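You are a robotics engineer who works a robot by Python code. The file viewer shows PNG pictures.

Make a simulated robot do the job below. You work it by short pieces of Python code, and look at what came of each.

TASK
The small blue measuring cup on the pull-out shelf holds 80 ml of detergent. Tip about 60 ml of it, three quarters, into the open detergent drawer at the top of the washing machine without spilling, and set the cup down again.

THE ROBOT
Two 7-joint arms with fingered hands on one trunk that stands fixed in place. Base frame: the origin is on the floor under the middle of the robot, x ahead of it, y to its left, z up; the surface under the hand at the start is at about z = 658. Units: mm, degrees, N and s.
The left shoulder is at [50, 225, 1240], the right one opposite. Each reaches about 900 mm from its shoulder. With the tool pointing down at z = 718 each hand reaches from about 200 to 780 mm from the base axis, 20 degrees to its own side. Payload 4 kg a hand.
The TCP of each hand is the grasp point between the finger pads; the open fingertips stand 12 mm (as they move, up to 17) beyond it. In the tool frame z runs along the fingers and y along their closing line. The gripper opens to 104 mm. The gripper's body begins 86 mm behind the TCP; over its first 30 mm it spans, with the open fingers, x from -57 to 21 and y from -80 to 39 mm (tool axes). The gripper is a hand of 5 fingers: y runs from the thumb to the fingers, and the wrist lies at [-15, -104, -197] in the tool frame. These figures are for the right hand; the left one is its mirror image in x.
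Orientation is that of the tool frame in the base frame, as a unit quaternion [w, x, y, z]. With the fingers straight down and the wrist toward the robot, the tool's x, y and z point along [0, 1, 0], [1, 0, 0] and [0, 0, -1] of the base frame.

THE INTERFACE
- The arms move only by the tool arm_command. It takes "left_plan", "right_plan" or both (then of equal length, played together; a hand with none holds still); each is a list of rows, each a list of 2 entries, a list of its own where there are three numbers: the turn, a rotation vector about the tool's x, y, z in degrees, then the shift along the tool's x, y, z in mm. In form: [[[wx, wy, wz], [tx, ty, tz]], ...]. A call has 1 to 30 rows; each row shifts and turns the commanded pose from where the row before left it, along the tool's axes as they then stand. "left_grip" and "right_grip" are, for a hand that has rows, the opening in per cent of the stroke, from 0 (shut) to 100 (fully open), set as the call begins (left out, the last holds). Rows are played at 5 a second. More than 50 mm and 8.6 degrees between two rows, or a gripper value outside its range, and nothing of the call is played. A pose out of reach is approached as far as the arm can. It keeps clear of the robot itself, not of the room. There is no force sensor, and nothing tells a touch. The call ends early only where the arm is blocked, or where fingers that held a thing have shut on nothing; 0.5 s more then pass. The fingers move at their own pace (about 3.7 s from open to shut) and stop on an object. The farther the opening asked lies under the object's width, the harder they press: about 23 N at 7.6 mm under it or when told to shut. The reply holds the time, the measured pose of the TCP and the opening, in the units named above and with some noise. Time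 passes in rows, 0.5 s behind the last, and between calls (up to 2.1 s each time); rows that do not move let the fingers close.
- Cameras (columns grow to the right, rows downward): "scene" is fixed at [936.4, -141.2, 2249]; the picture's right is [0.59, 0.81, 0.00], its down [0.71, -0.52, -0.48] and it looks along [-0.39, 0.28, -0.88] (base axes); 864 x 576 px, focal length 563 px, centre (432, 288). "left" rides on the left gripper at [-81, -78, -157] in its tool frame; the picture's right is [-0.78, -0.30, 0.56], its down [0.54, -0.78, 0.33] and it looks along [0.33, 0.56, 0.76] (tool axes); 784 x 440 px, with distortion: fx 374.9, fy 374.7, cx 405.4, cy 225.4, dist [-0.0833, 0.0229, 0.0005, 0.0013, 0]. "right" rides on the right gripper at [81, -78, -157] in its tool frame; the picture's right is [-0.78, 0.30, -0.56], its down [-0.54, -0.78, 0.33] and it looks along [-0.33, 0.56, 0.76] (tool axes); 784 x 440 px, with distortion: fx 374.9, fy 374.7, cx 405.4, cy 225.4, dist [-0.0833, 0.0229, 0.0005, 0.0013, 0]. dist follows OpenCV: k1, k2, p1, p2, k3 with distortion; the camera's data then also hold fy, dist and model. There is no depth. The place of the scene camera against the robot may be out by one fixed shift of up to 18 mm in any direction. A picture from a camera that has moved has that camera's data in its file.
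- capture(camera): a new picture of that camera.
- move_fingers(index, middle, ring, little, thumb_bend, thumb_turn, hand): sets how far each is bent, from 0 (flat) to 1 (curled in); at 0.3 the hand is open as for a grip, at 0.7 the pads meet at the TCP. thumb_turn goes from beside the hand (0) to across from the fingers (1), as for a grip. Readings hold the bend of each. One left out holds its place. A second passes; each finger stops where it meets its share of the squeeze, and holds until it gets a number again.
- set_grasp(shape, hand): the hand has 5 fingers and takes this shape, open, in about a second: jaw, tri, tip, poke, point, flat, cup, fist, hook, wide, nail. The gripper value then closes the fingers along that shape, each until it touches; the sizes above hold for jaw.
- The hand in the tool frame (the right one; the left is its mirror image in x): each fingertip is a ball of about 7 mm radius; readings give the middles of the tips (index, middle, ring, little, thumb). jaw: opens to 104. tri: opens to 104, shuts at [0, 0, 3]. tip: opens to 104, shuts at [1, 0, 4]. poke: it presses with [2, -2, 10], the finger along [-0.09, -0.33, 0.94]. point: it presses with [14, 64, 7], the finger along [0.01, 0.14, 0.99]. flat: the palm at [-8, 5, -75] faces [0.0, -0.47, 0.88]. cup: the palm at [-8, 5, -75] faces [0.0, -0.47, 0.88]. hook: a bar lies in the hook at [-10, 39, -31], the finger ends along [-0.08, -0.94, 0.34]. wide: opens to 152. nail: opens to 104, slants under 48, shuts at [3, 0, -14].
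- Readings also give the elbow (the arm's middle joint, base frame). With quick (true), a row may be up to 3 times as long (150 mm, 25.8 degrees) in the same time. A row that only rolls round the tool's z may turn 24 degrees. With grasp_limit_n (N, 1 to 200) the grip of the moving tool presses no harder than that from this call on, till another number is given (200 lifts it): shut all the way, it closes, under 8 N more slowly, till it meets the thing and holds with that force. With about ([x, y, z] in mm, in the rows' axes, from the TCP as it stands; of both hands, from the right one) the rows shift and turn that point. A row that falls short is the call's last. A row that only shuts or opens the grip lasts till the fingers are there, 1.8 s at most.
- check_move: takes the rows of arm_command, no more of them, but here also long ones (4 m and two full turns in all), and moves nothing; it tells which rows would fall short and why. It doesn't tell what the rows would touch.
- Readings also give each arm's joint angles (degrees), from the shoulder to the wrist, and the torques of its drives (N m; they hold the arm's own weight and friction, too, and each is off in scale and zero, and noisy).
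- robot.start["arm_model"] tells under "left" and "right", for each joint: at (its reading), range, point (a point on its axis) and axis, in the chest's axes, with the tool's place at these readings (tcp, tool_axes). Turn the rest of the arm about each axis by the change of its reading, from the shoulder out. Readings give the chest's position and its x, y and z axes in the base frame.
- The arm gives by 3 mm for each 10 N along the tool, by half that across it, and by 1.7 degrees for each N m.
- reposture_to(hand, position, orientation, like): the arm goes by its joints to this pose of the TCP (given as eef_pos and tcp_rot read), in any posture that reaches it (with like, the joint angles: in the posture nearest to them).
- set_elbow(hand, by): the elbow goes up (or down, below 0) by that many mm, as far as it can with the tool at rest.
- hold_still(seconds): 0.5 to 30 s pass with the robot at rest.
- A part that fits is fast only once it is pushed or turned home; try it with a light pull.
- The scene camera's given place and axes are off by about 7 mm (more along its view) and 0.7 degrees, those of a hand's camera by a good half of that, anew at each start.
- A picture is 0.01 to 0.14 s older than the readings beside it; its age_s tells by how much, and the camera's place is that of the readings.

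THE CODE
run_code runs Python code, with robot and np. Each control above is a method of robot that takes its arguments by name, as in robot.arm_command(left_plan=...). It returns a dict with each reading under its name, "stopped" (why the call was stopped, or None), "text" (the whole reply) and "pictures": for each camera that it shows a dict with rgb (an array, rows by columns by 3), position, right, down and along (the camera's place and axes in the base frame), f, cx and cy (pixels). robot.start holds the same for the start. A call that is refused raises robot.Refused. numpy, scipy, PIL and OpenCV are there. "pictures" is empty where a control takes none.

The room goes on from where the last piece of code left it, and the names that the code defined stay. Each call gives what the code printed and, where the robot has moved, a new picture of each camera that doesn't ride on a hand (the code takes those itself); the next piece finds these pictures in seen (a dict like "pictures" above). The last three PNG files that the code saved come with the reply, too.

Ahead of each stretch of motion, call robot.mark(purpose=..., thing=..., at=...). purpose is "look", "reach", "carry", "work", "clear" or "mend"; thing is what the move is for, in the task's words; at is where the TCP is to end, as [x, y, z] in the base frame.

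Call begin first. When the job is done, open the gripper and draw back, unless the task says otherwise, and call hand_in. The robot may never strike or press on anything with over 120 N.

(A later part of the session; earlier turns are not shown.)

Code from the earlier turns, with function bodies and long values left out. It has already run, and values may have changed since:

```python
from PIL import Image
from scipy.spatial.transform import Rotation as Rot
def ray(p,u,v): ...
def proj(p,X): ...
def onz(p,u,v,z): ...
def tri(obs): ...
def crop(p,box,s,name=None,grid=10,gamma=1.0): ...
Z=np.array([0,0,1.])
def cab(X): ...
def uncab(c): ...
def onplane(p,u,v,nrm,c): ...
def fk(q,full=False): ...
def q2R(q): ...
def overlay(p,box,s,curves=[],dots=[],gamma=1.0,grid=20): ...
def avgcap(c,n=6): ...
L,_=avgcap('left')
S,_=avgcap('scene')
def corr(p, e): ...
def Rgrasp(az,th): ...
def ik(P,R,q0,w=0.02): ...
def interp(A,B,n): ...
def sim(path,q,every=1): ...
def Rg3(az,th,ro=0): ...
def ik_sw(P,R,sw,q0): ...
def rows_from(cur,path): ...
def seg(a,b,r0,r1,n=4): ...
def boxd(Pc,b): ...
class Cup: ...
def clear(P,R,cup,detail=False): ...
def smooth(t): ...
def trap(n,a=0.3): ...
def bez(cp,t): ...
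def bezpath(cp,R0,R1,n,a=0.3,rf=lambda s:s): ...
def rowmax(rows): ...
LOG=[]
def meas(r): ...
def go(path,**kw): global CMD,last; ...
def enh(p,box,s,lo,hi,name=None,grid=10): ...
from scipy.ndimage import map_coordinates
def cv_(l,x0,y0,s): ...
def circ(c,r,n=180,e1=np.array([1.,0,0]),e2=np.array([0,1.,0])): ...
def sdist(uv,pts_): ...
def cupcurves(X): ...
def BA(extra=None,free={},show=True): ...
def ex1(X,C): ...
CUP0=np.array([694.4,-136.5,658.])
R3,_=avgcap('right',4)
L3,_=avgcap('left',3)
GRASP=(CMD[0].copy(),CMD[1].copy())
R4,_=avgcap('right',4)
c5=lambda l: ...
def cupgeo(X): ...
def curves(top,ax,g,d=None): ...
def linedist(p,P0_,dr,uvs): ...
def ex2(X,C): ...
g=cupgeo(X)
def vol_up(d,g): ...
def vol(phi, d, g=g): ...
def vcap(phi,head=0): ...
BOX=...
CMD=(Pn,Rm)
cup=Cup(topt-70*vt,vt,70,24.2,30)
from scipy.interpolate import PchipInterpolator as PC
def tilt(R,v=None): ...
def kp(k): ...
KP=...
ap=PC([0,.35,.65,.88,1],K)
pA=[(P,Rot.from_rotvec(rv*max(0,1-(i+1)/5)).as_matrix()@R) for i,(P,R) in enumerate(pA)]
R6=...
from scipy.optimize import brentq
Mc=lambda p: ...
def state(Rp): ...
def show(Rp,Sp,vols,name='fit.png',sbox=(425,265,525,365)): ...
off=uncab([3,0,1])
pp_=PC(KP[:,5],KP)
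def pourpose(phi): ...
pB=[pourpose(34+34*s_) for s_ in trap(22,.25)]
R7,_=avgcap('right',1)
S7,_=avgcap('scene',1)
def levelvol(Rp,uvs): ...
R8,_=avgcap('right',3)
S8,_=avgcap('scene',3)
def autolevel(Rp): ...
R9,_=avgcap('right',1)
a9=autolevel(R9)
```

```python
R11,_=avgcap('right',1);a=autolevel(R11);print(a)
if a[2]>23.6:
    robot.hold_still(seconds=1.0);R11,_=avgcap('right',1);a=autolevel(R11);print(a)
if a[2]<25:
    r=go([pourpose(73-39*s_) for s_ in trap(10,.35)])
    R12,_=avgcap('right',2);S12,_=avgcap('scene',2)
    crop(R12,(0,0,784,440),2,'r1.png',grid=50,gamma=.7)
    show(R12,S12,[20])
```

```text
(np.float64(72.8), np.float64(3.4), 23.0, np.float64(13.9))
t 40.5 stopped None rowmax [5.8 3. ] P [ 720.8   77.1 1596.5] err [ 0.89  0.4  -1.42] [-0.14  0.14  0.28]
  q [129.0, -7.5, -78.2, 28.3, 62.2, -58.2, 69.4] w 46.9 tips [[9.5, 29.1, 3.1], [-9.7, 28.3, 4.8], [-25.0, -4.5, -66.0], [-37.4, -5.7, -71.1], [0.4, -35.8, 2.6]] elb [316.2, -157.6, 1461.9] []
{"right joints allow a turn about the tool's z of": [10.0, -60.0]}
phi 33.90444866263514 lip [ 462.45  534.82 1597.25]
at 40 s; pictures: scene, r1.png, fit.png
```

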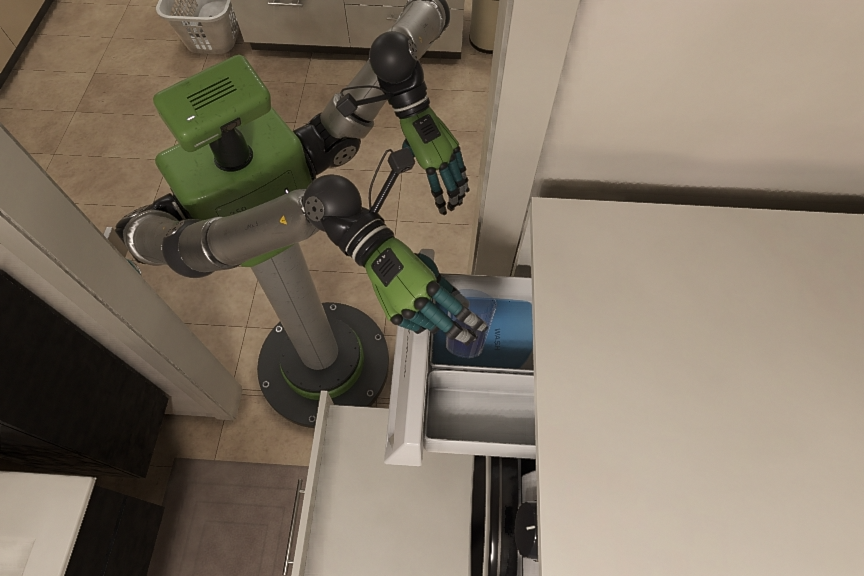

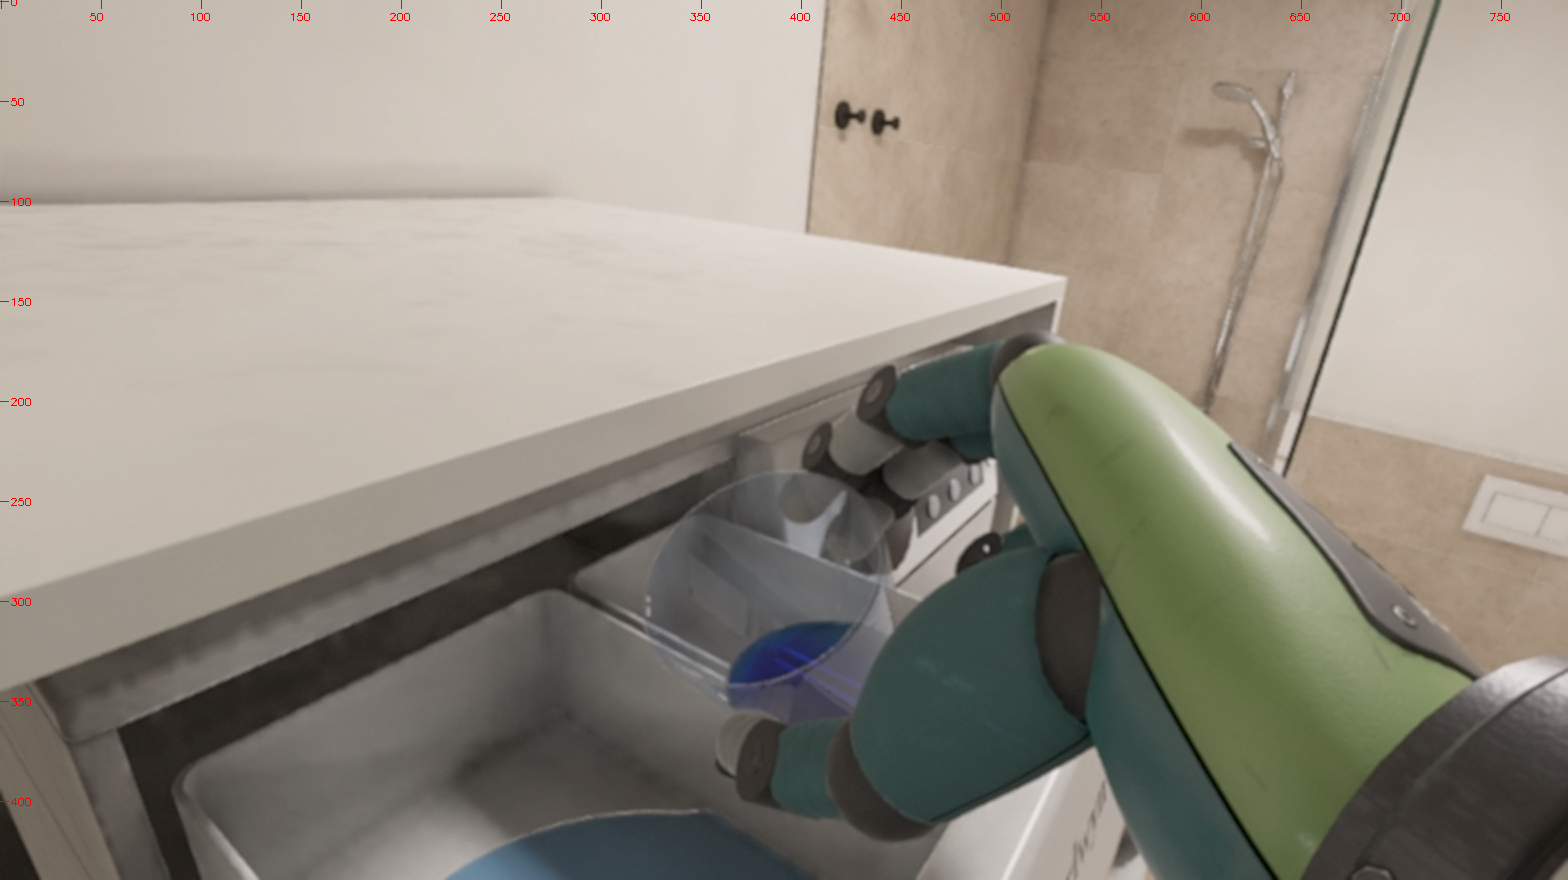

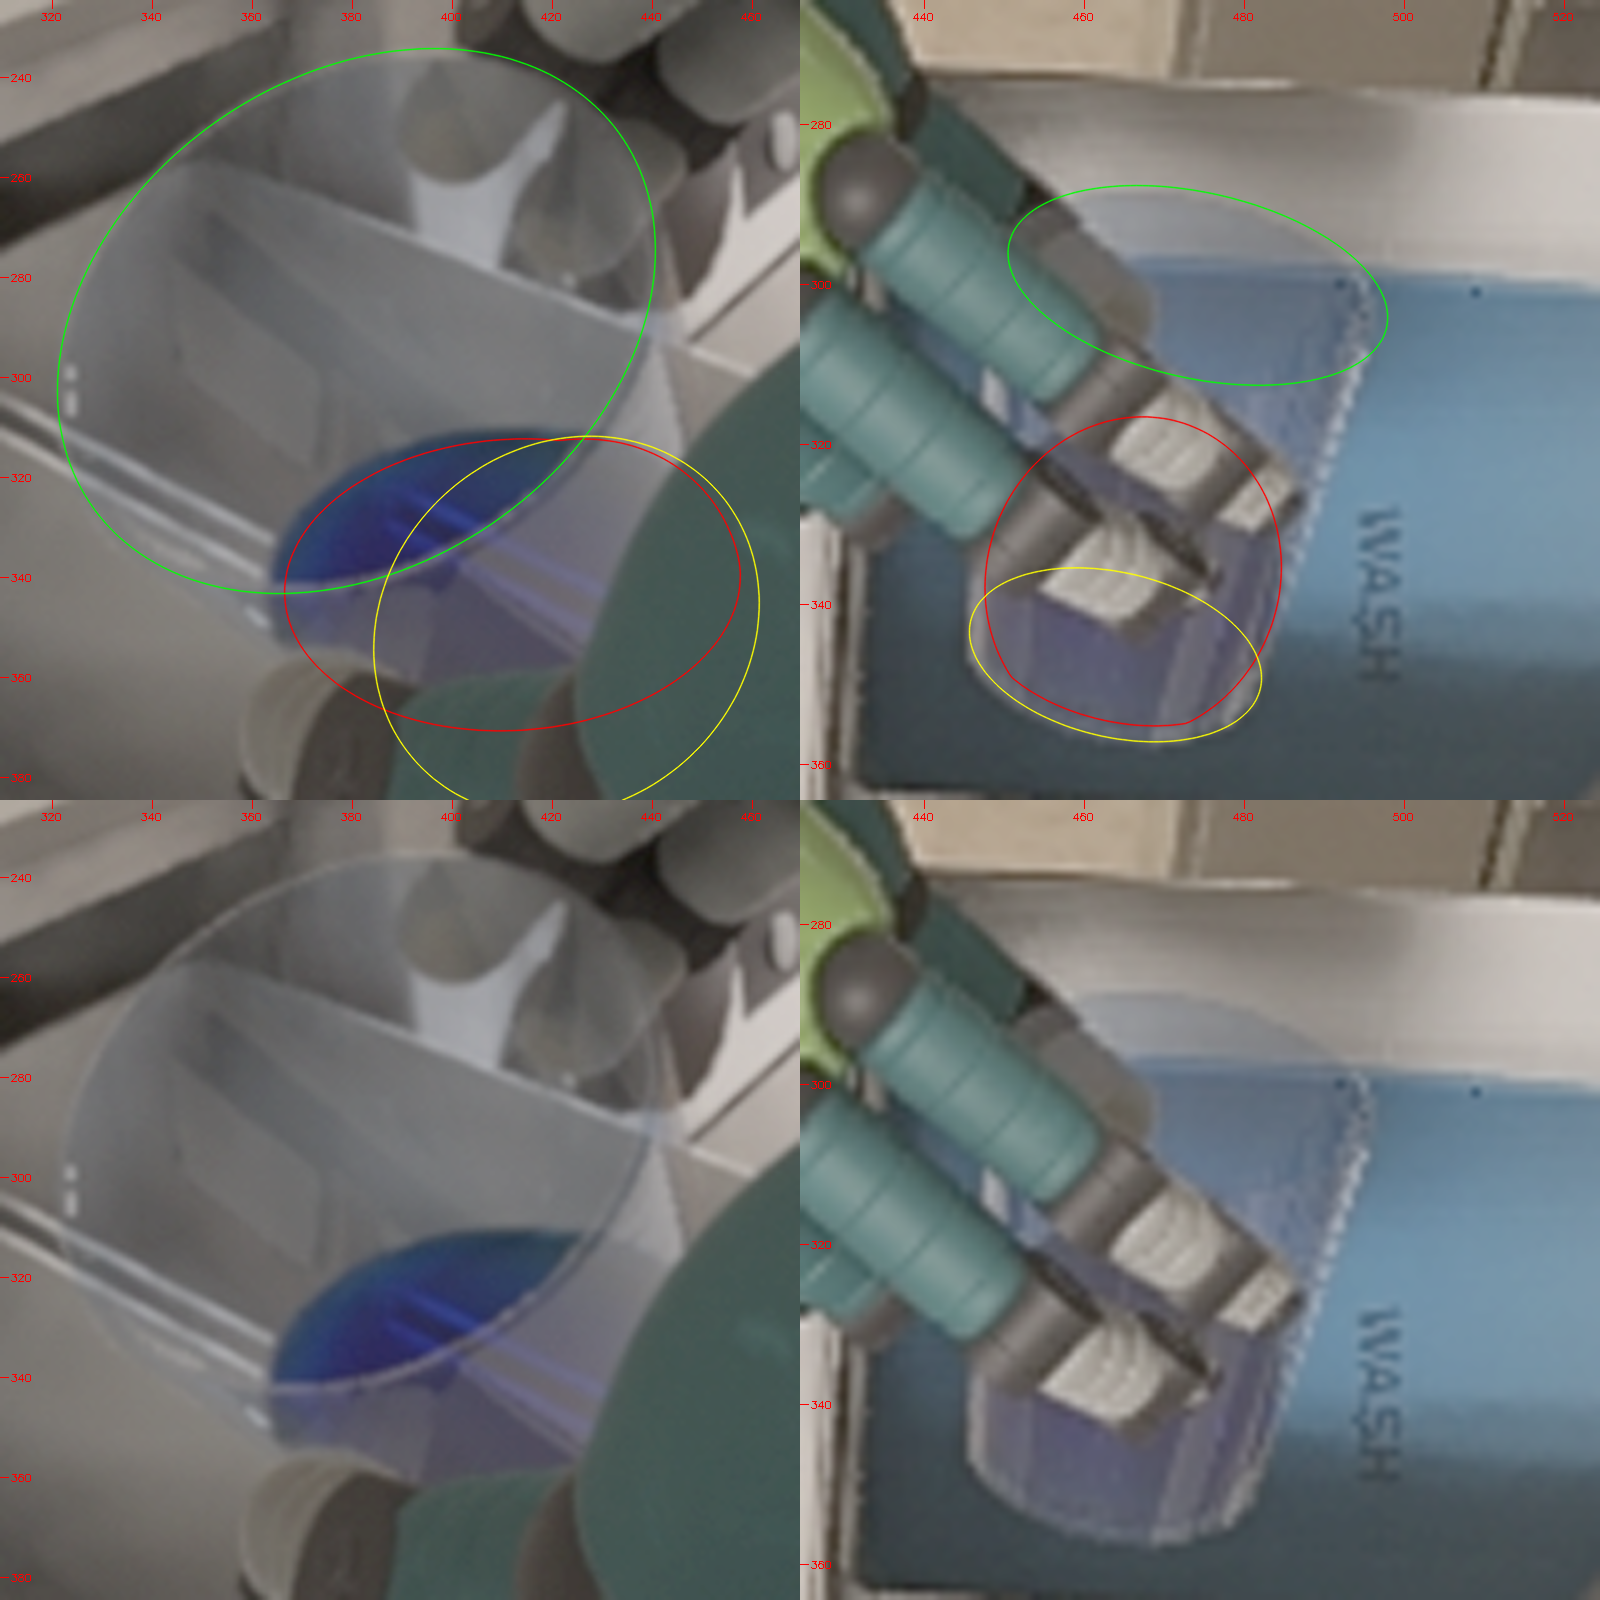

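```python
def edgepts(Rp,v0,ulim):
    c,top,ax,phi=state(Rp);uv=proj(c,curves(top,ax,g,brentq(lambda d:vol(phi,d)-v0,-20,90))['liq'])
    im=Rp['rgb'][...,0].astype(float);cen=uv.mean(0);out=[]
    for i in range(0,179,5):
        p=uv[i]
        if p[1]>cen[1]-3 or p[0]>ulim: continue
        t=uv[i+1]-p;n=np.array([t[1],-t[0]]);n/=np.linalg.norm(n);n*=np.sign(n@(p-cen))
        ss=np.arange(-5,5,.1);f=lambda o:map_coordinates(im,[p[1]+n[1]*(ss+o),p[0]+n[0]*(ss+o)],order=3)
        out.append(p+n*ss[np.argmax(f(.7)-f(-.7))])
    return out
print('full',levelvol(R6,edgepts(R6,80,428)))
print('now ',levelvol(R12,edgepts(R12,20,420)))
back=[p for p in pA[-2::-1]]
Pb,Rb=cup.pose(CUP0+Z*70,0,0,0)
# set-down pose: cup axis vertical, heading as at the grasp
Rs=Rg3(28,33,2);w=np.cross(Rs@cup.v,Z);Rs=Rot.from_rotvec(w).as_matrix()@Rs;Ps=CUP0-Rs@cup.b
print(np.degrees(w),Ps,GRASP[0])
```

```text
full [(81.4, -4.5, 36), (81.6, -4.4, 34), (81.7, -4.4, 31), (81.8, -4.3, 29), (82.1, -4.2, 25), (81.6, -4.4, 23), (81.4, -4.5, 20), (81.3, -4.5, 17), (81.9, -4.3, 13), (82.3, -4.1, 11), (81.7, -4.4, 40), (82.1, -4.2, 39), (81.1, -4.6, 38)]
now  [(24.1, -29.3, 65), (23.9, -29.4, 63), (24.4, -29.2, 61), (24.7, -29.0, 58), (23.8, -29.5, 56), (24.4, -29.2, 52), (24.0, -29.4, 50), (24.3, -29.2, 47), (24.2, -29.3, 44)]
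[ 0.04  0.82 -0.  ] [ 691.77 -139.39  707.09] [ 691.38 -137.96  706.68]
at 40 s; pictures: none, as the robot has not moved
```

```python
dense=[kp(ap(s_)) for s_ in np.linspace(1,.12,90)]
P0_,R0_=dense[-1];c0=cab(P0_);end=Ps+Z*40
cps=[P0_,uncab([c0[0]+15,c0[1]-85,c0[2]-8]),uncab([545,315,1560]),uncab([560,325,1250]),end+Z*250,end]
ts=np.linspace(0,1,500)[1:];ps=np.array([bez(cps,t) for t in ts]);sl=np.cumsum(np.linalg.norm(np.diff(np.vstack([P0_,ps]),axis=0),axis=1))
Rup=Rot.from_rotvec(np.cross(R0_@cup.v,Z)).as_matrix()@R0_
rv=Rot.from_matrix(Rup.T@Rs).as_rotvec();rv0=Rot.from_matrix(Rup.T@R0_).as_rotvec()
dense+=[(p,Rup@Rot.from_rotvec(rv*s_/sl[-1]).as_matrix()@Rot.from_rotvec(rv0*max(0,1-s_/40)).as_matrix()) for p,s_ in zip(ps,sl)]
DP=np.array([d[0] for d in dense]);SL=np.r_[0,np.cumsum(np.linalg.norm(np.diff(DP,axis=0),axis=1))]
from scipy.spatial.transform import Slerp
sle=Slerp(SL,Rot.from_matrix([d[1] for d in dense]))
v=np.array([6,13,20,26,31,35,38,41,44,46]+[47]*15+[43,36,27,17,7.]);v*=SL[-1]/v.sum()
pC=[(np.array([np.interp(s_,SL,DP[:,i]) for i in range(3)]),sle(min(s_,SL[-1])).as_matrix()) for s_ in np.cumsum(v)]
BOX['door']=([420,520,880],[950,610,1420]);BOX['panel2']=([380,420,1435],[657,476,1510])
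cl=[round(clear(P,R,cup).min()) for P,R in pC];rm=rowmax(rows_from(CMD,pC))
ck=robot.check_move(right_plan=rows_from(CMD,pC[:-1]+[(Ps-Z*3,Rs)]))['text']
print(len(pC),SL[-1],rm,cl,[round(tilt(R)) for P,R in pC],ck)
if min(cl)>=15 and rm[1]<50 and rm[0]<8.6 and ck.startswith('every'):
    robot.mark(purpose='carry',thing='small blue measuring cup',at=Ps.round().tolist())
    r=go(pC)
    R13,_=avgcap('right',3);L13,_=avgcap('left',2)
    crop(R13,(0,0,784,440),2,'r1.png',grid=50,gamma=.8)
    c,top,ax,phi=state(R13);print('base',top-70*ax,ax,phi,R13['position'],R4['position'],R3['position'])
    Image.fromarray(np.hstack([crop(R4,(300,190,480,410),4,gamma=.7,grid=20),crop(R13,(300,190,480,410),4,gamma=.7,grid=20)])).save('fit.png')
```

```text
30 1083.7482064899148 [ 6.  44.9] [22, 21, 20, 20, 25, 26, 39, 66, 63, 65, 63, 63, 64, 81, 115, 147, 152, 157, 156, 154, 153, 151, 150, 148, 147, 150, 159, 171, 180, 184] [31, 27, 23, 17, 12, 7, 3, 0, 0, 0, 0, 0, 0, 0, 0, 0, 0, 0, 0, 0, 0, 0, 0, 0, 0, 0, 0, 0, 0, 0] every row is in reach
right fingertips at the last pose, as now bent (base frame): [[715.0, -161.0, 709.0], [706.0, -166.0, 694.0], [631.0, -168.0, 719.0], [621.0, -172.0, 711.0], [679.0, -107.0, 700.0]]
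t 46.8 stopped None rowmax [ 6.  44.9] P [ 693.9 -139.7  744.9] err [ 2.13 -0.31 -2.19] [-0.02  0.02  0.43]
  q [30.8, 15.5, -54.7, 62.2, -36.0, -48.0, 157.3] w 46.9 tips [[9.5, 29.1, 3.1], [-9.7, 28.3, 4.8], [-25.0, -4.5, -66.0], [-37.4, -5.7, -71.1], [0.4, -35.8, 2.6]] elb [235.0, -305.4, 951.5] []
{"right joints allow a turn about the tool's z of": [180.0, -50.0]}
base [ 696.49 -136.66  697.42] [0. 0. 1.] 0.1418300785370319 [ 579.9 -106.8  899.4] [ 577.1 -103.5  903.7] [ 577.7 -103.   858.5]
at 47 s; pictures: scene, r1.png, fit.png
```

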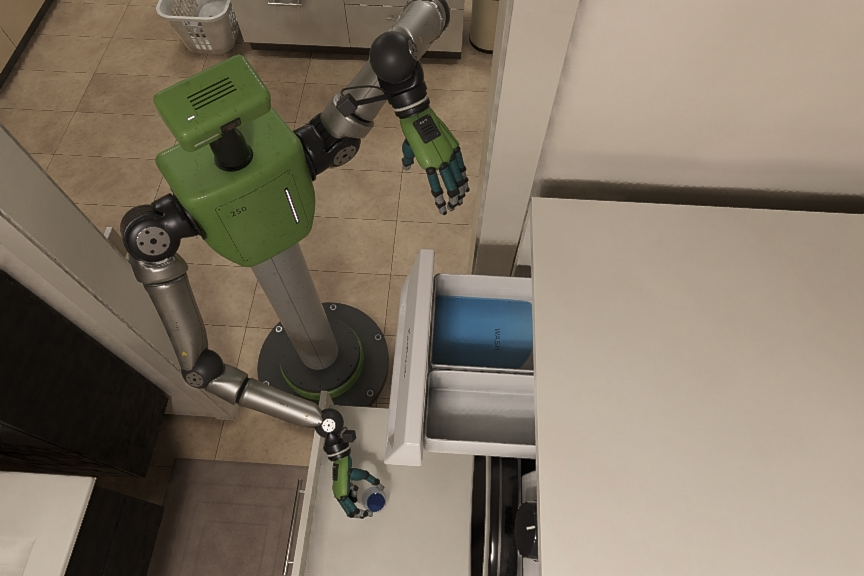

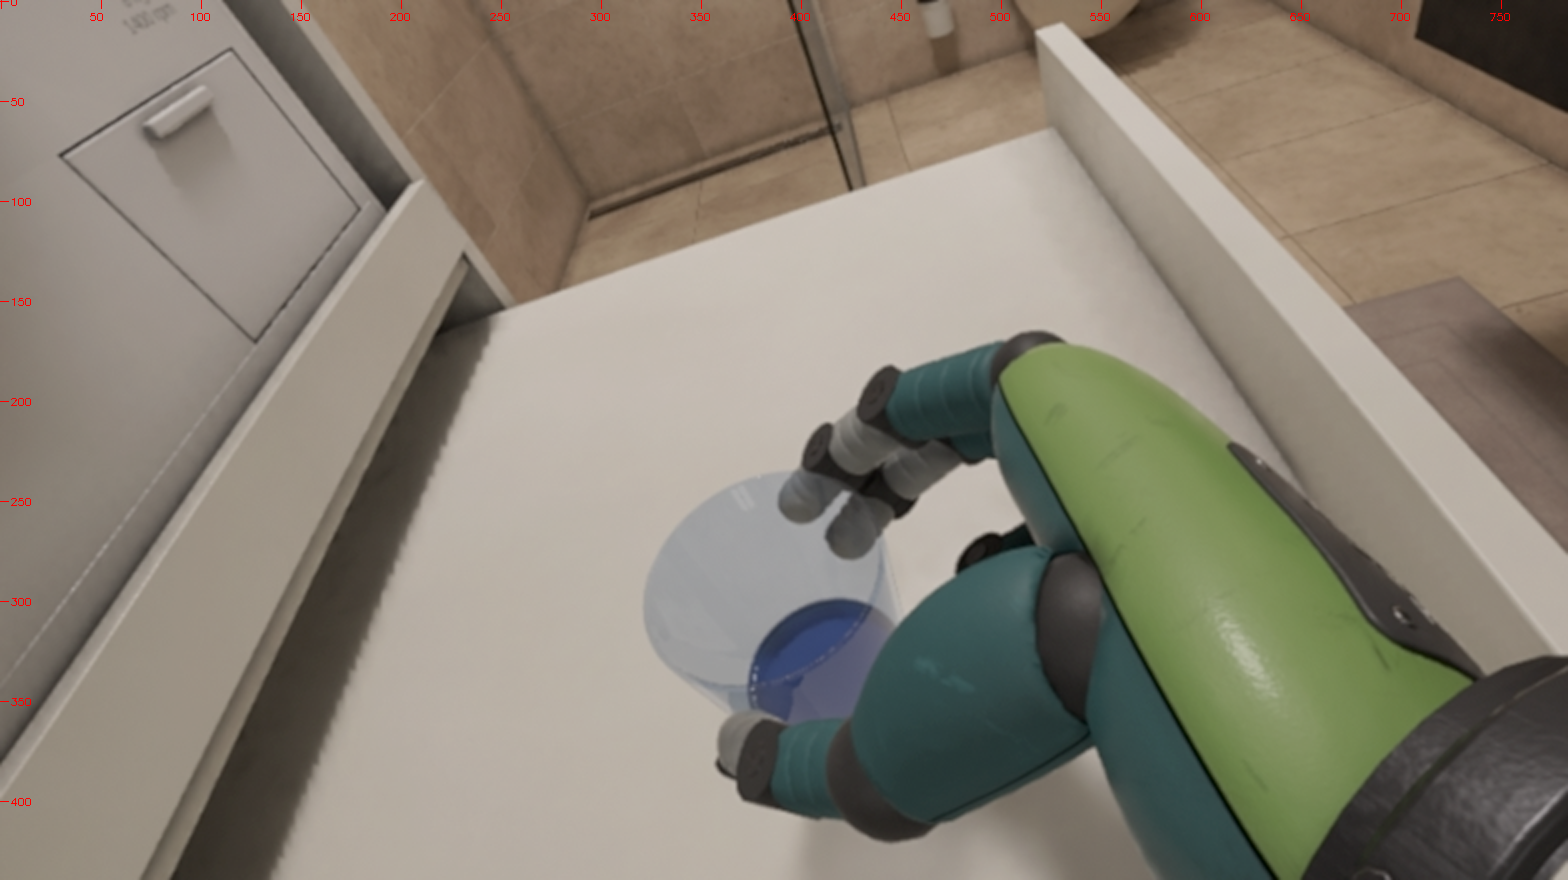

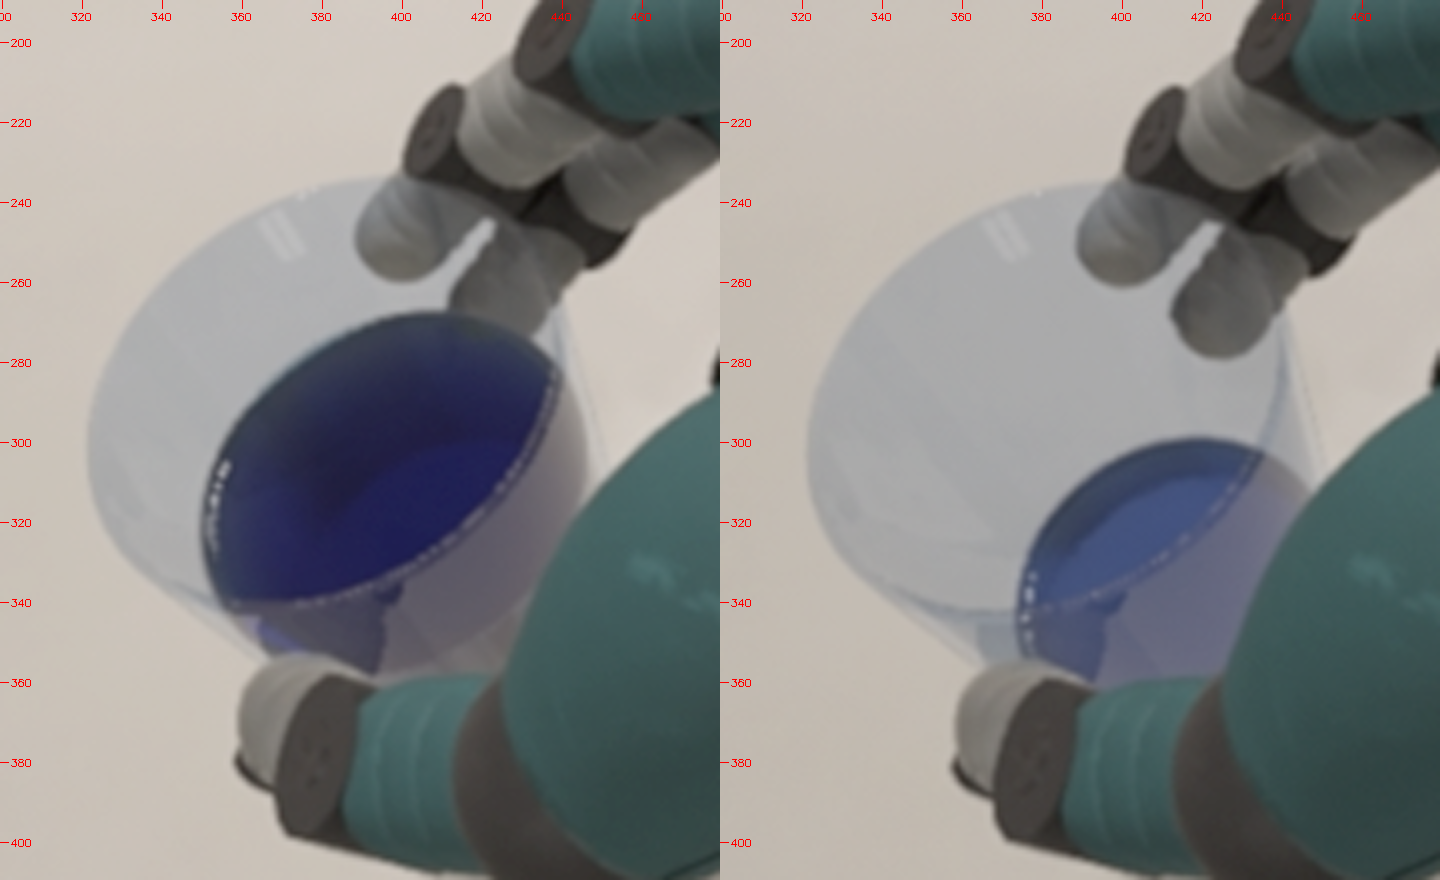

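```python
dn=CMD[0]+np.array([-1.5,0,-40.5])
r=go(bezpath([CMD[0],dn],Rs,Rs,7,0.5))
R14,_=avgcap('right',2);L14,_=avgcap('left',2)
c,top,ax,phi=state(R14);print('base',top-70*ax,phi,r['right_joint torques'],LOG[2]['right_joint torques'])
Image.fromarray(np.hstack([crop(L3,(660,135,730,205),10),crop(L14,(660,135,730,205),10)])).save('l.png')
Image.fromarray(np.hstack([crop(R13,(300,190,480,410),4,gamma=.7,grid=20),crop(R14,(300,190,480,410),4,gamma=.7,grid=20)])).save('fit.png')
```

```text
t 48.4 stopped None rowmax [ 0.  10.4] P [ 692.1 -139.7  705.2] err [ 1.83 -0.31 -1.39] [-0.02  0.02  0.43]
  q [29.5, 11.0, -51.7, 51.8, -45.2, -42.2, 163.8] w 47.0 tips [[9.5, 29.1, 3.1], [-9.7, 28.3, 4.8], [-25.0, -4.5, -66.0], [-37.4, -5.7, -71.1], [0.4, -35.8, 2.6]] elb [231.0, -275.1, 943.9] []
{"right joints allow a turn about the tool's z of": [150.0, -20.0]}
base [ 693.62 -137.52  658.2 ] 0.08063166317856353 [20.09, -0.98, 2.44, 3.32, -0.39, -0.13, 0.12] [22.26, -0.62, 2.66, 3.72, -0.54, -0.22, 0.18]
at 48 s; pictures: scene, l.png, fit.png
```

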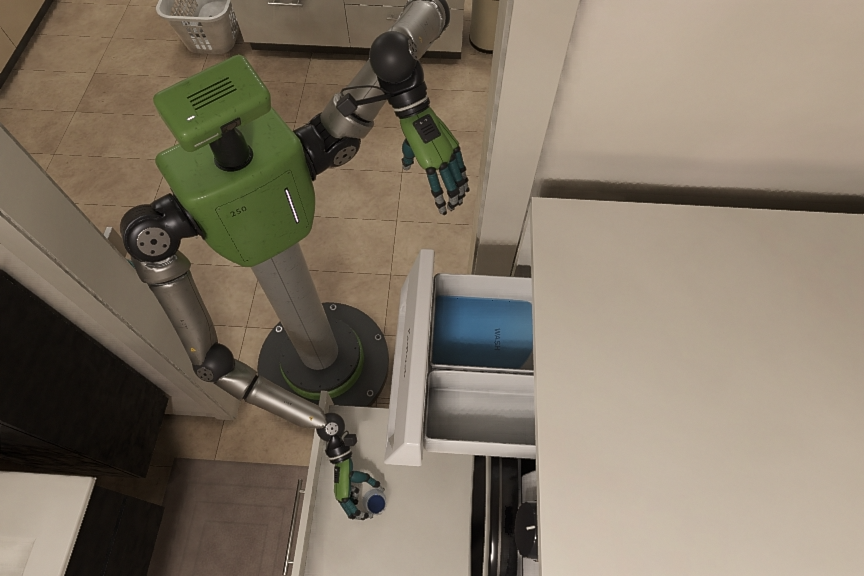

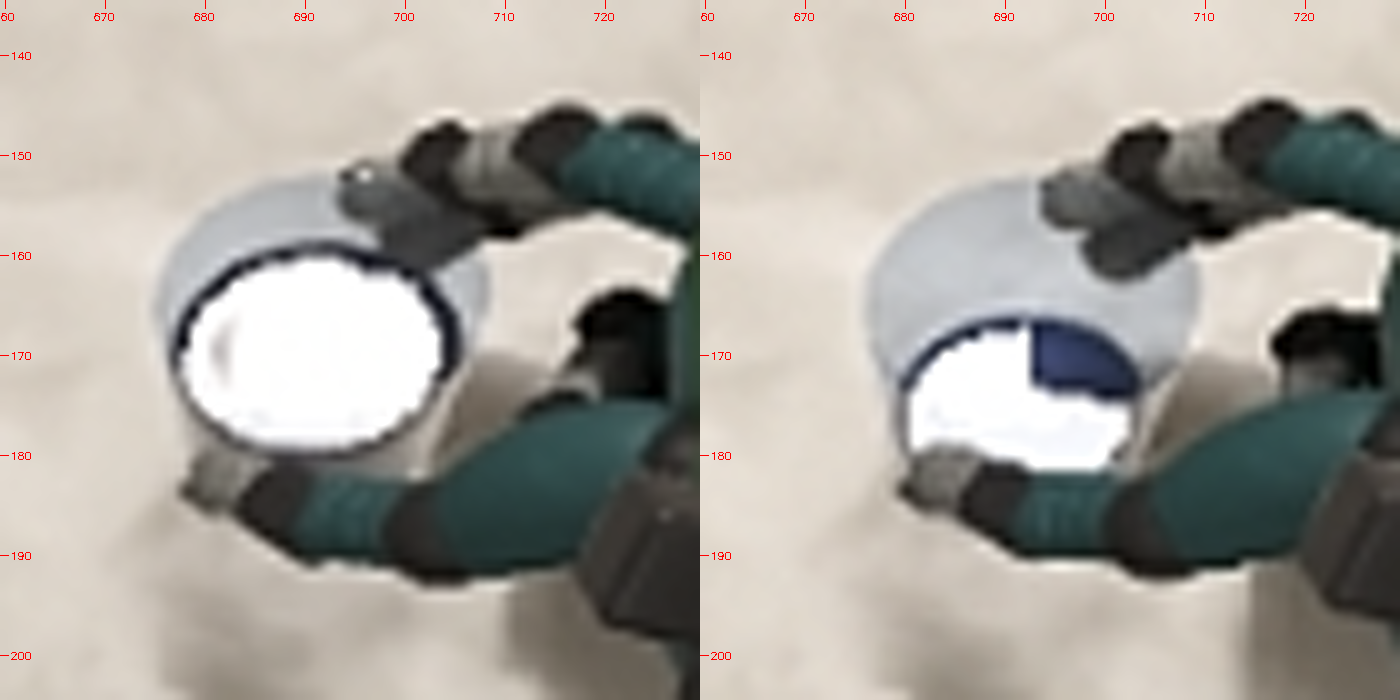

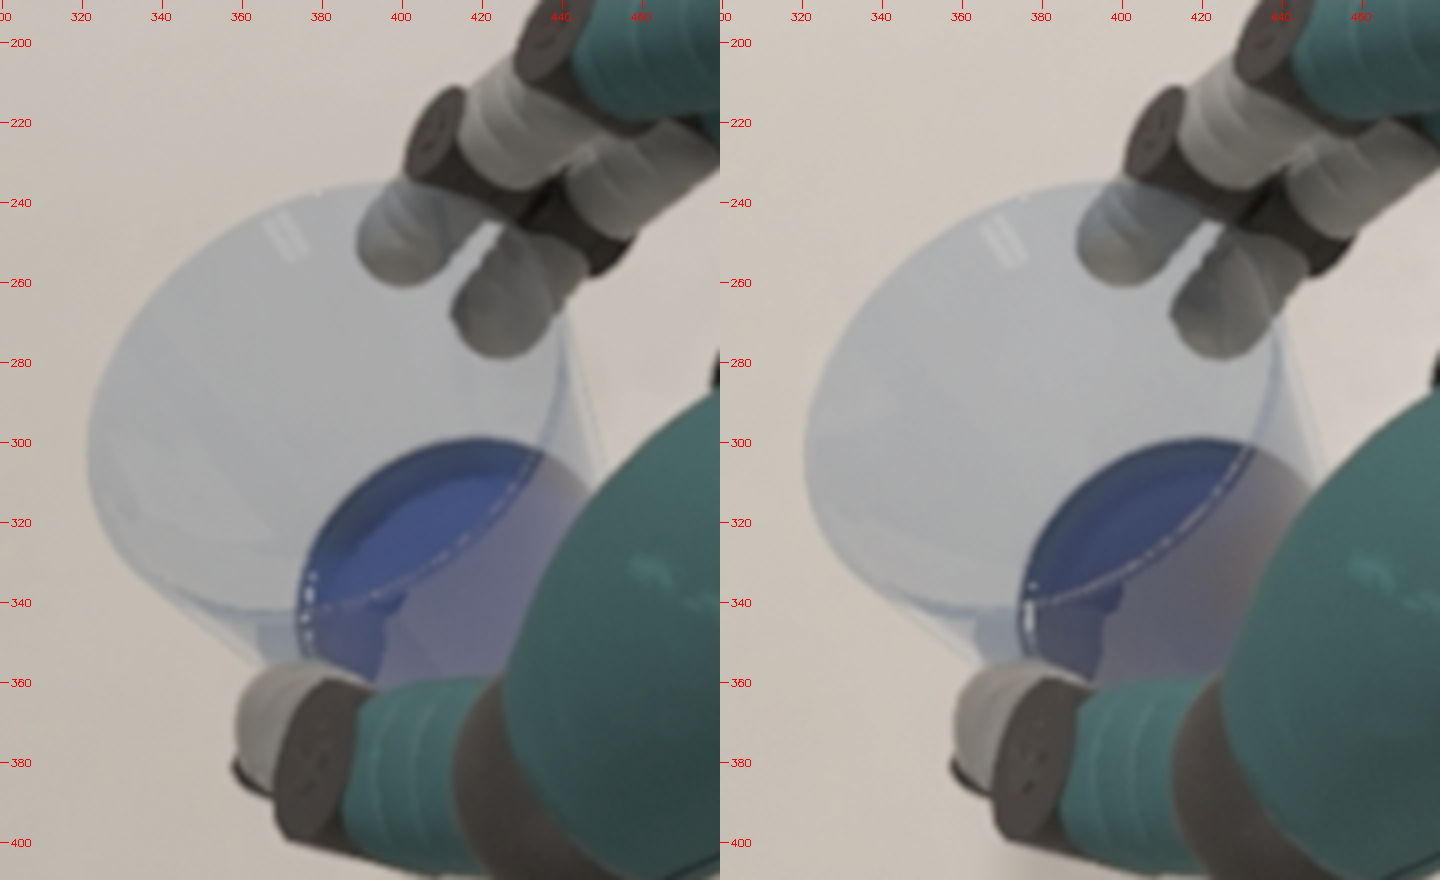

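```python
P_=CMD[0];endp=P_-Rs[:,2]*125+Z*70
path=[(P_,Rs)]*6+bezpath([P_,P_-Rs[:,2]*75,endp],Rs,Rs,9,0.45)
print(robot.check_move(right_plan=rows_from(CMD,path))['text'])
robot.mark(purpose='clear',thing='small blue measuring cup',at=endp.round().tolist())
r=go(path,right_grip=100)
R15,_=avgcap('right',4);S15,_=avgcap('scene',3);L15,_=avgcap('left',2)
crop(R15,(0,0,784,440),2,'r1.png',grid=50,gamma=.8)
Image.fromarray(np.hstack([crop(S,(280,230,570,576),3,grid=0),crop(S15,(280,230,570,576),3,grid=0)])).save('s1.png')
Image.fromarray(np.hstack([crop(L,(520,20,784,330),3,grid=0),crop(L15,(520,20,784,330),3,grid=0)])).save('l.png')
print('full',levelvol(R4,edgepts(R4,80,428)));print('now',levelvol(R14,edgepts(R14,20,424)))
```

```text
every row is in reach
right fingertips at the last pose, as now bent (base frame): [[621.0, -209.0, 851.0], [612.0, -213.0, 836.0], [537.0, -215.0, 860.0], [527.0, -220.0, 853.0], [585.0, -155.0, 842.0]]
t 53.6 stopped None rowmax [ 0.  32.6] P [ 601.7 -187.9  844.2] err [ 4.13 -1.34 -1.73] [-0.08  0.06  0.25]
  q [15.8, 30.4, -43.3, 101.0, -27.2, -61.2, 139.8] w 97.6 tips [[7.4, 58.3, 3.4], [-8.9, 58.7, 4.1], [-24.9, -6.9, -55.1], [-35.8, -8.5, -62.5], [0.7, -60.0, 1.6]] elb [148.8, -388.1, 946.1] []
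{"right joints allow a turn about the tool's z of": [140.0, -210.0]}
full [(79.1, -24.6, 25), (80.0, -24.2, 25), (80.3, -24.1, 25), (80.3, -24.1, 25), (80.4, -24.0, 24), (80.0, -24.2, 25), (81.2, -23.6, 24), (80.7, -23.9, 24), (80.5, -24.0, 25), (79.8, -24.3, 25), (79.0, -24.7, 25), (79.2, -24.6, 25)]
now [(24.2, -53.7, 54), (24.3, -53.6, 54), (24.6, -53.4, 53), (24.6, -53.5, 53), (23.4, -54.1, 54), (23.7, -54.0, 54), (24.0, -53.8, 54), (24.0, -53.8, 54), (24.0, -53.7, 54)]
at 58 s; pictures: scene, r1.png, s1.png, l.png
```

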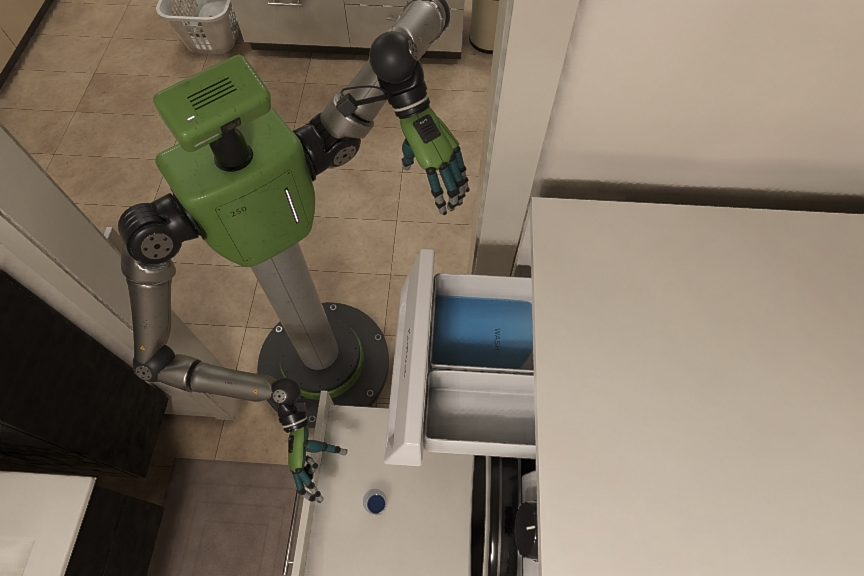

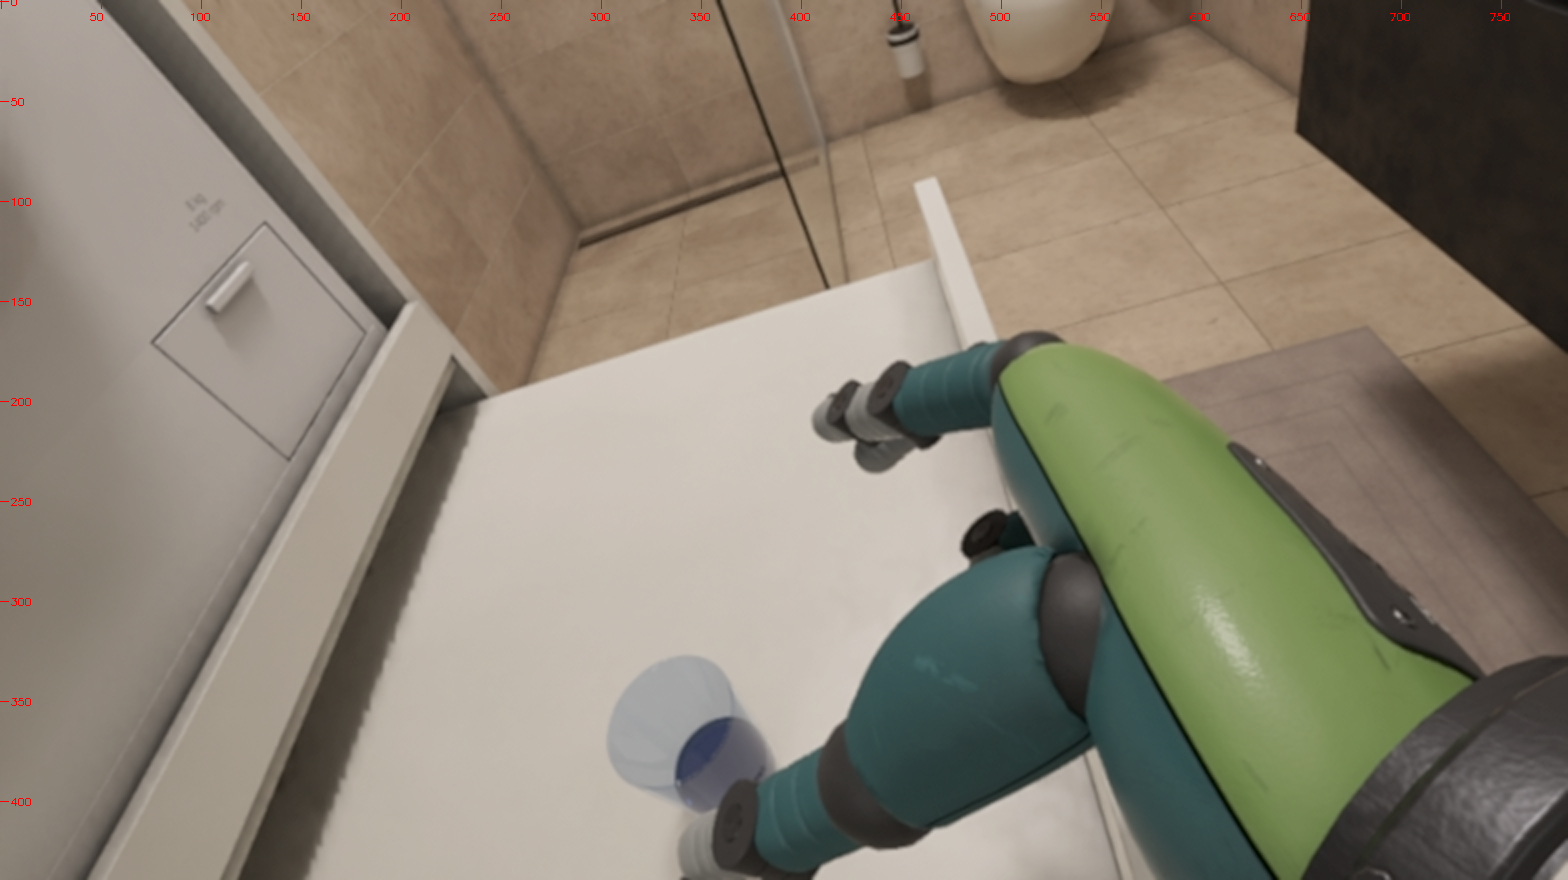

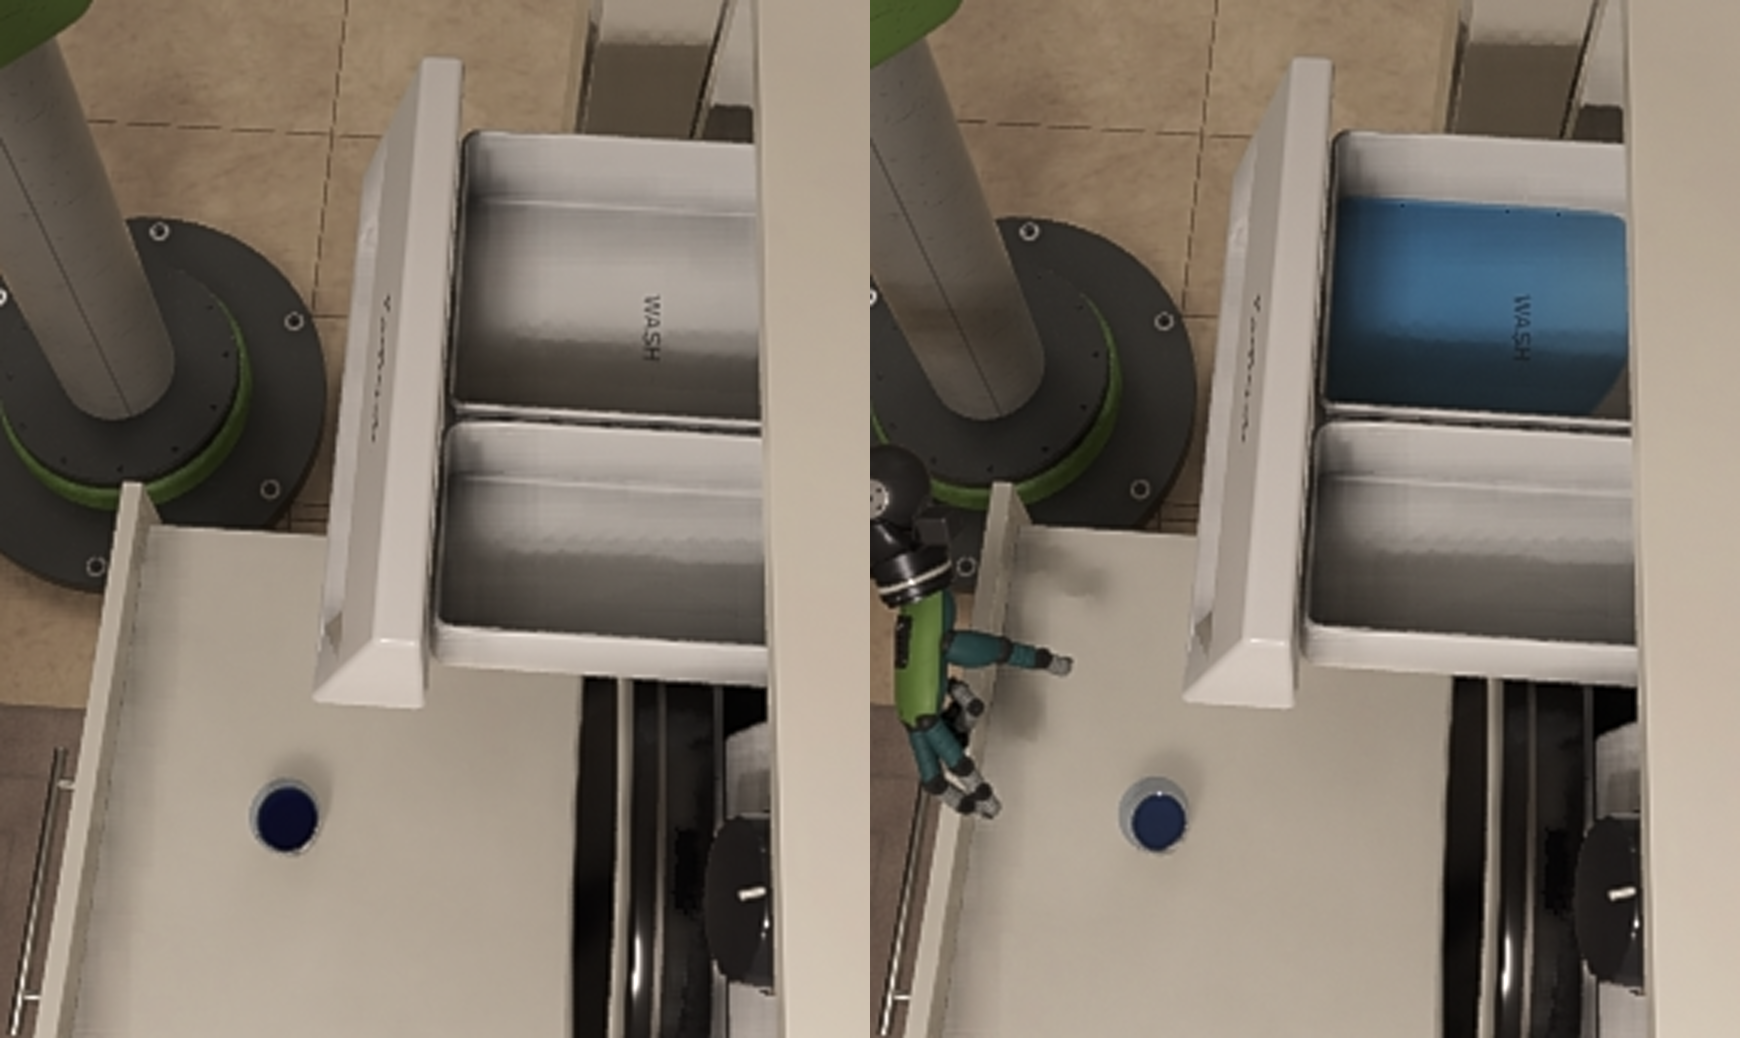

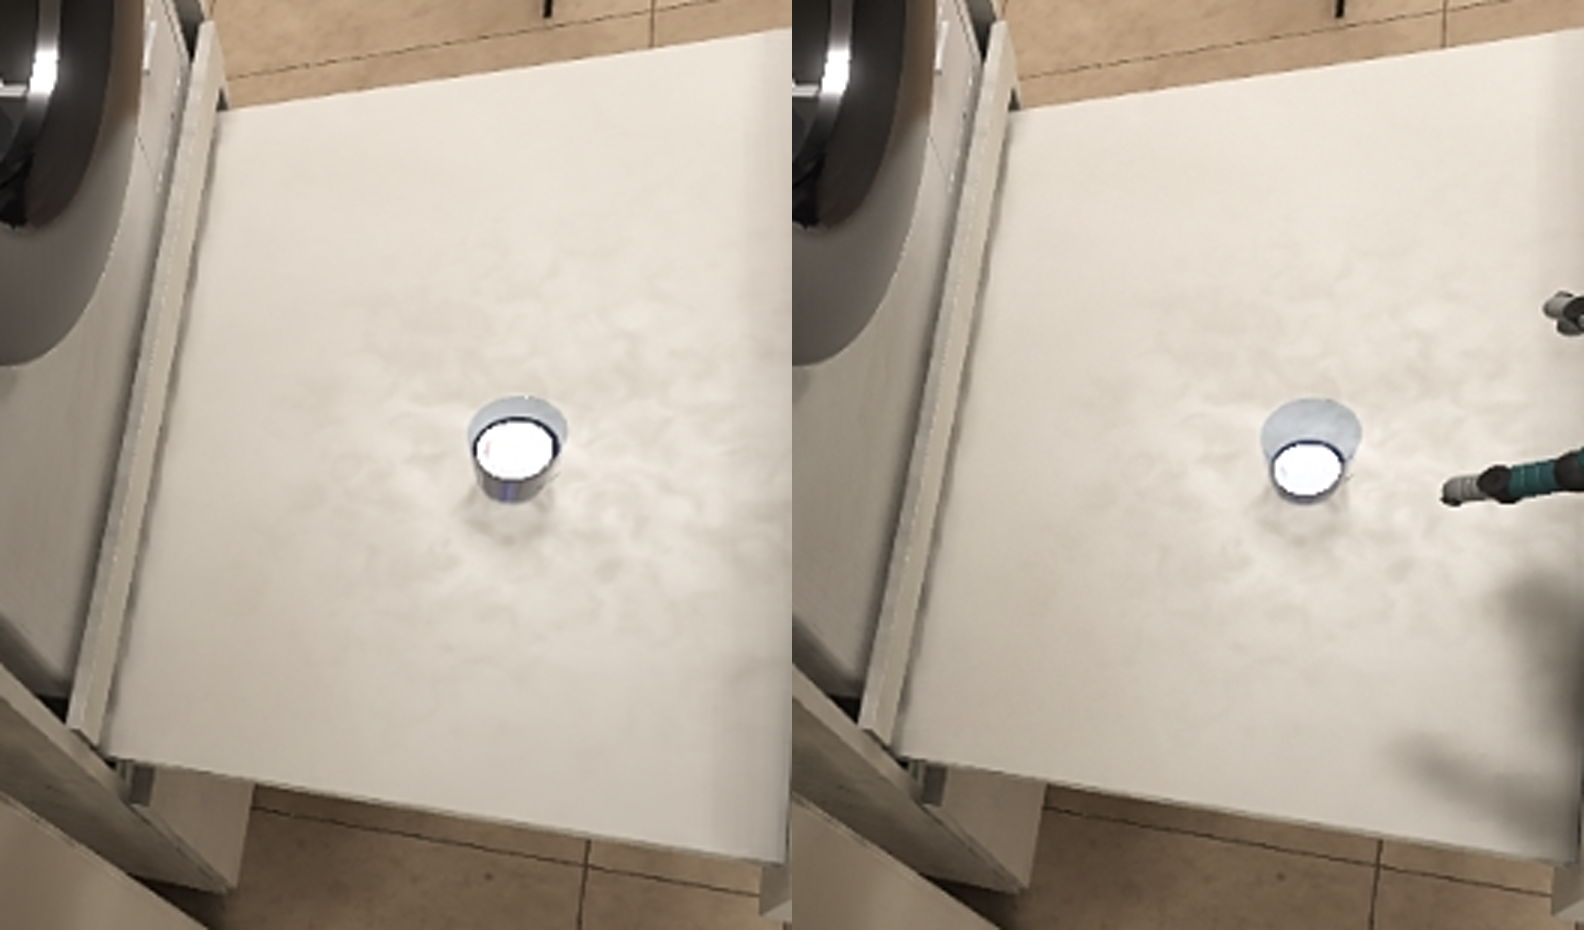

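Request:
hand_in()

```text
Handed in.
```

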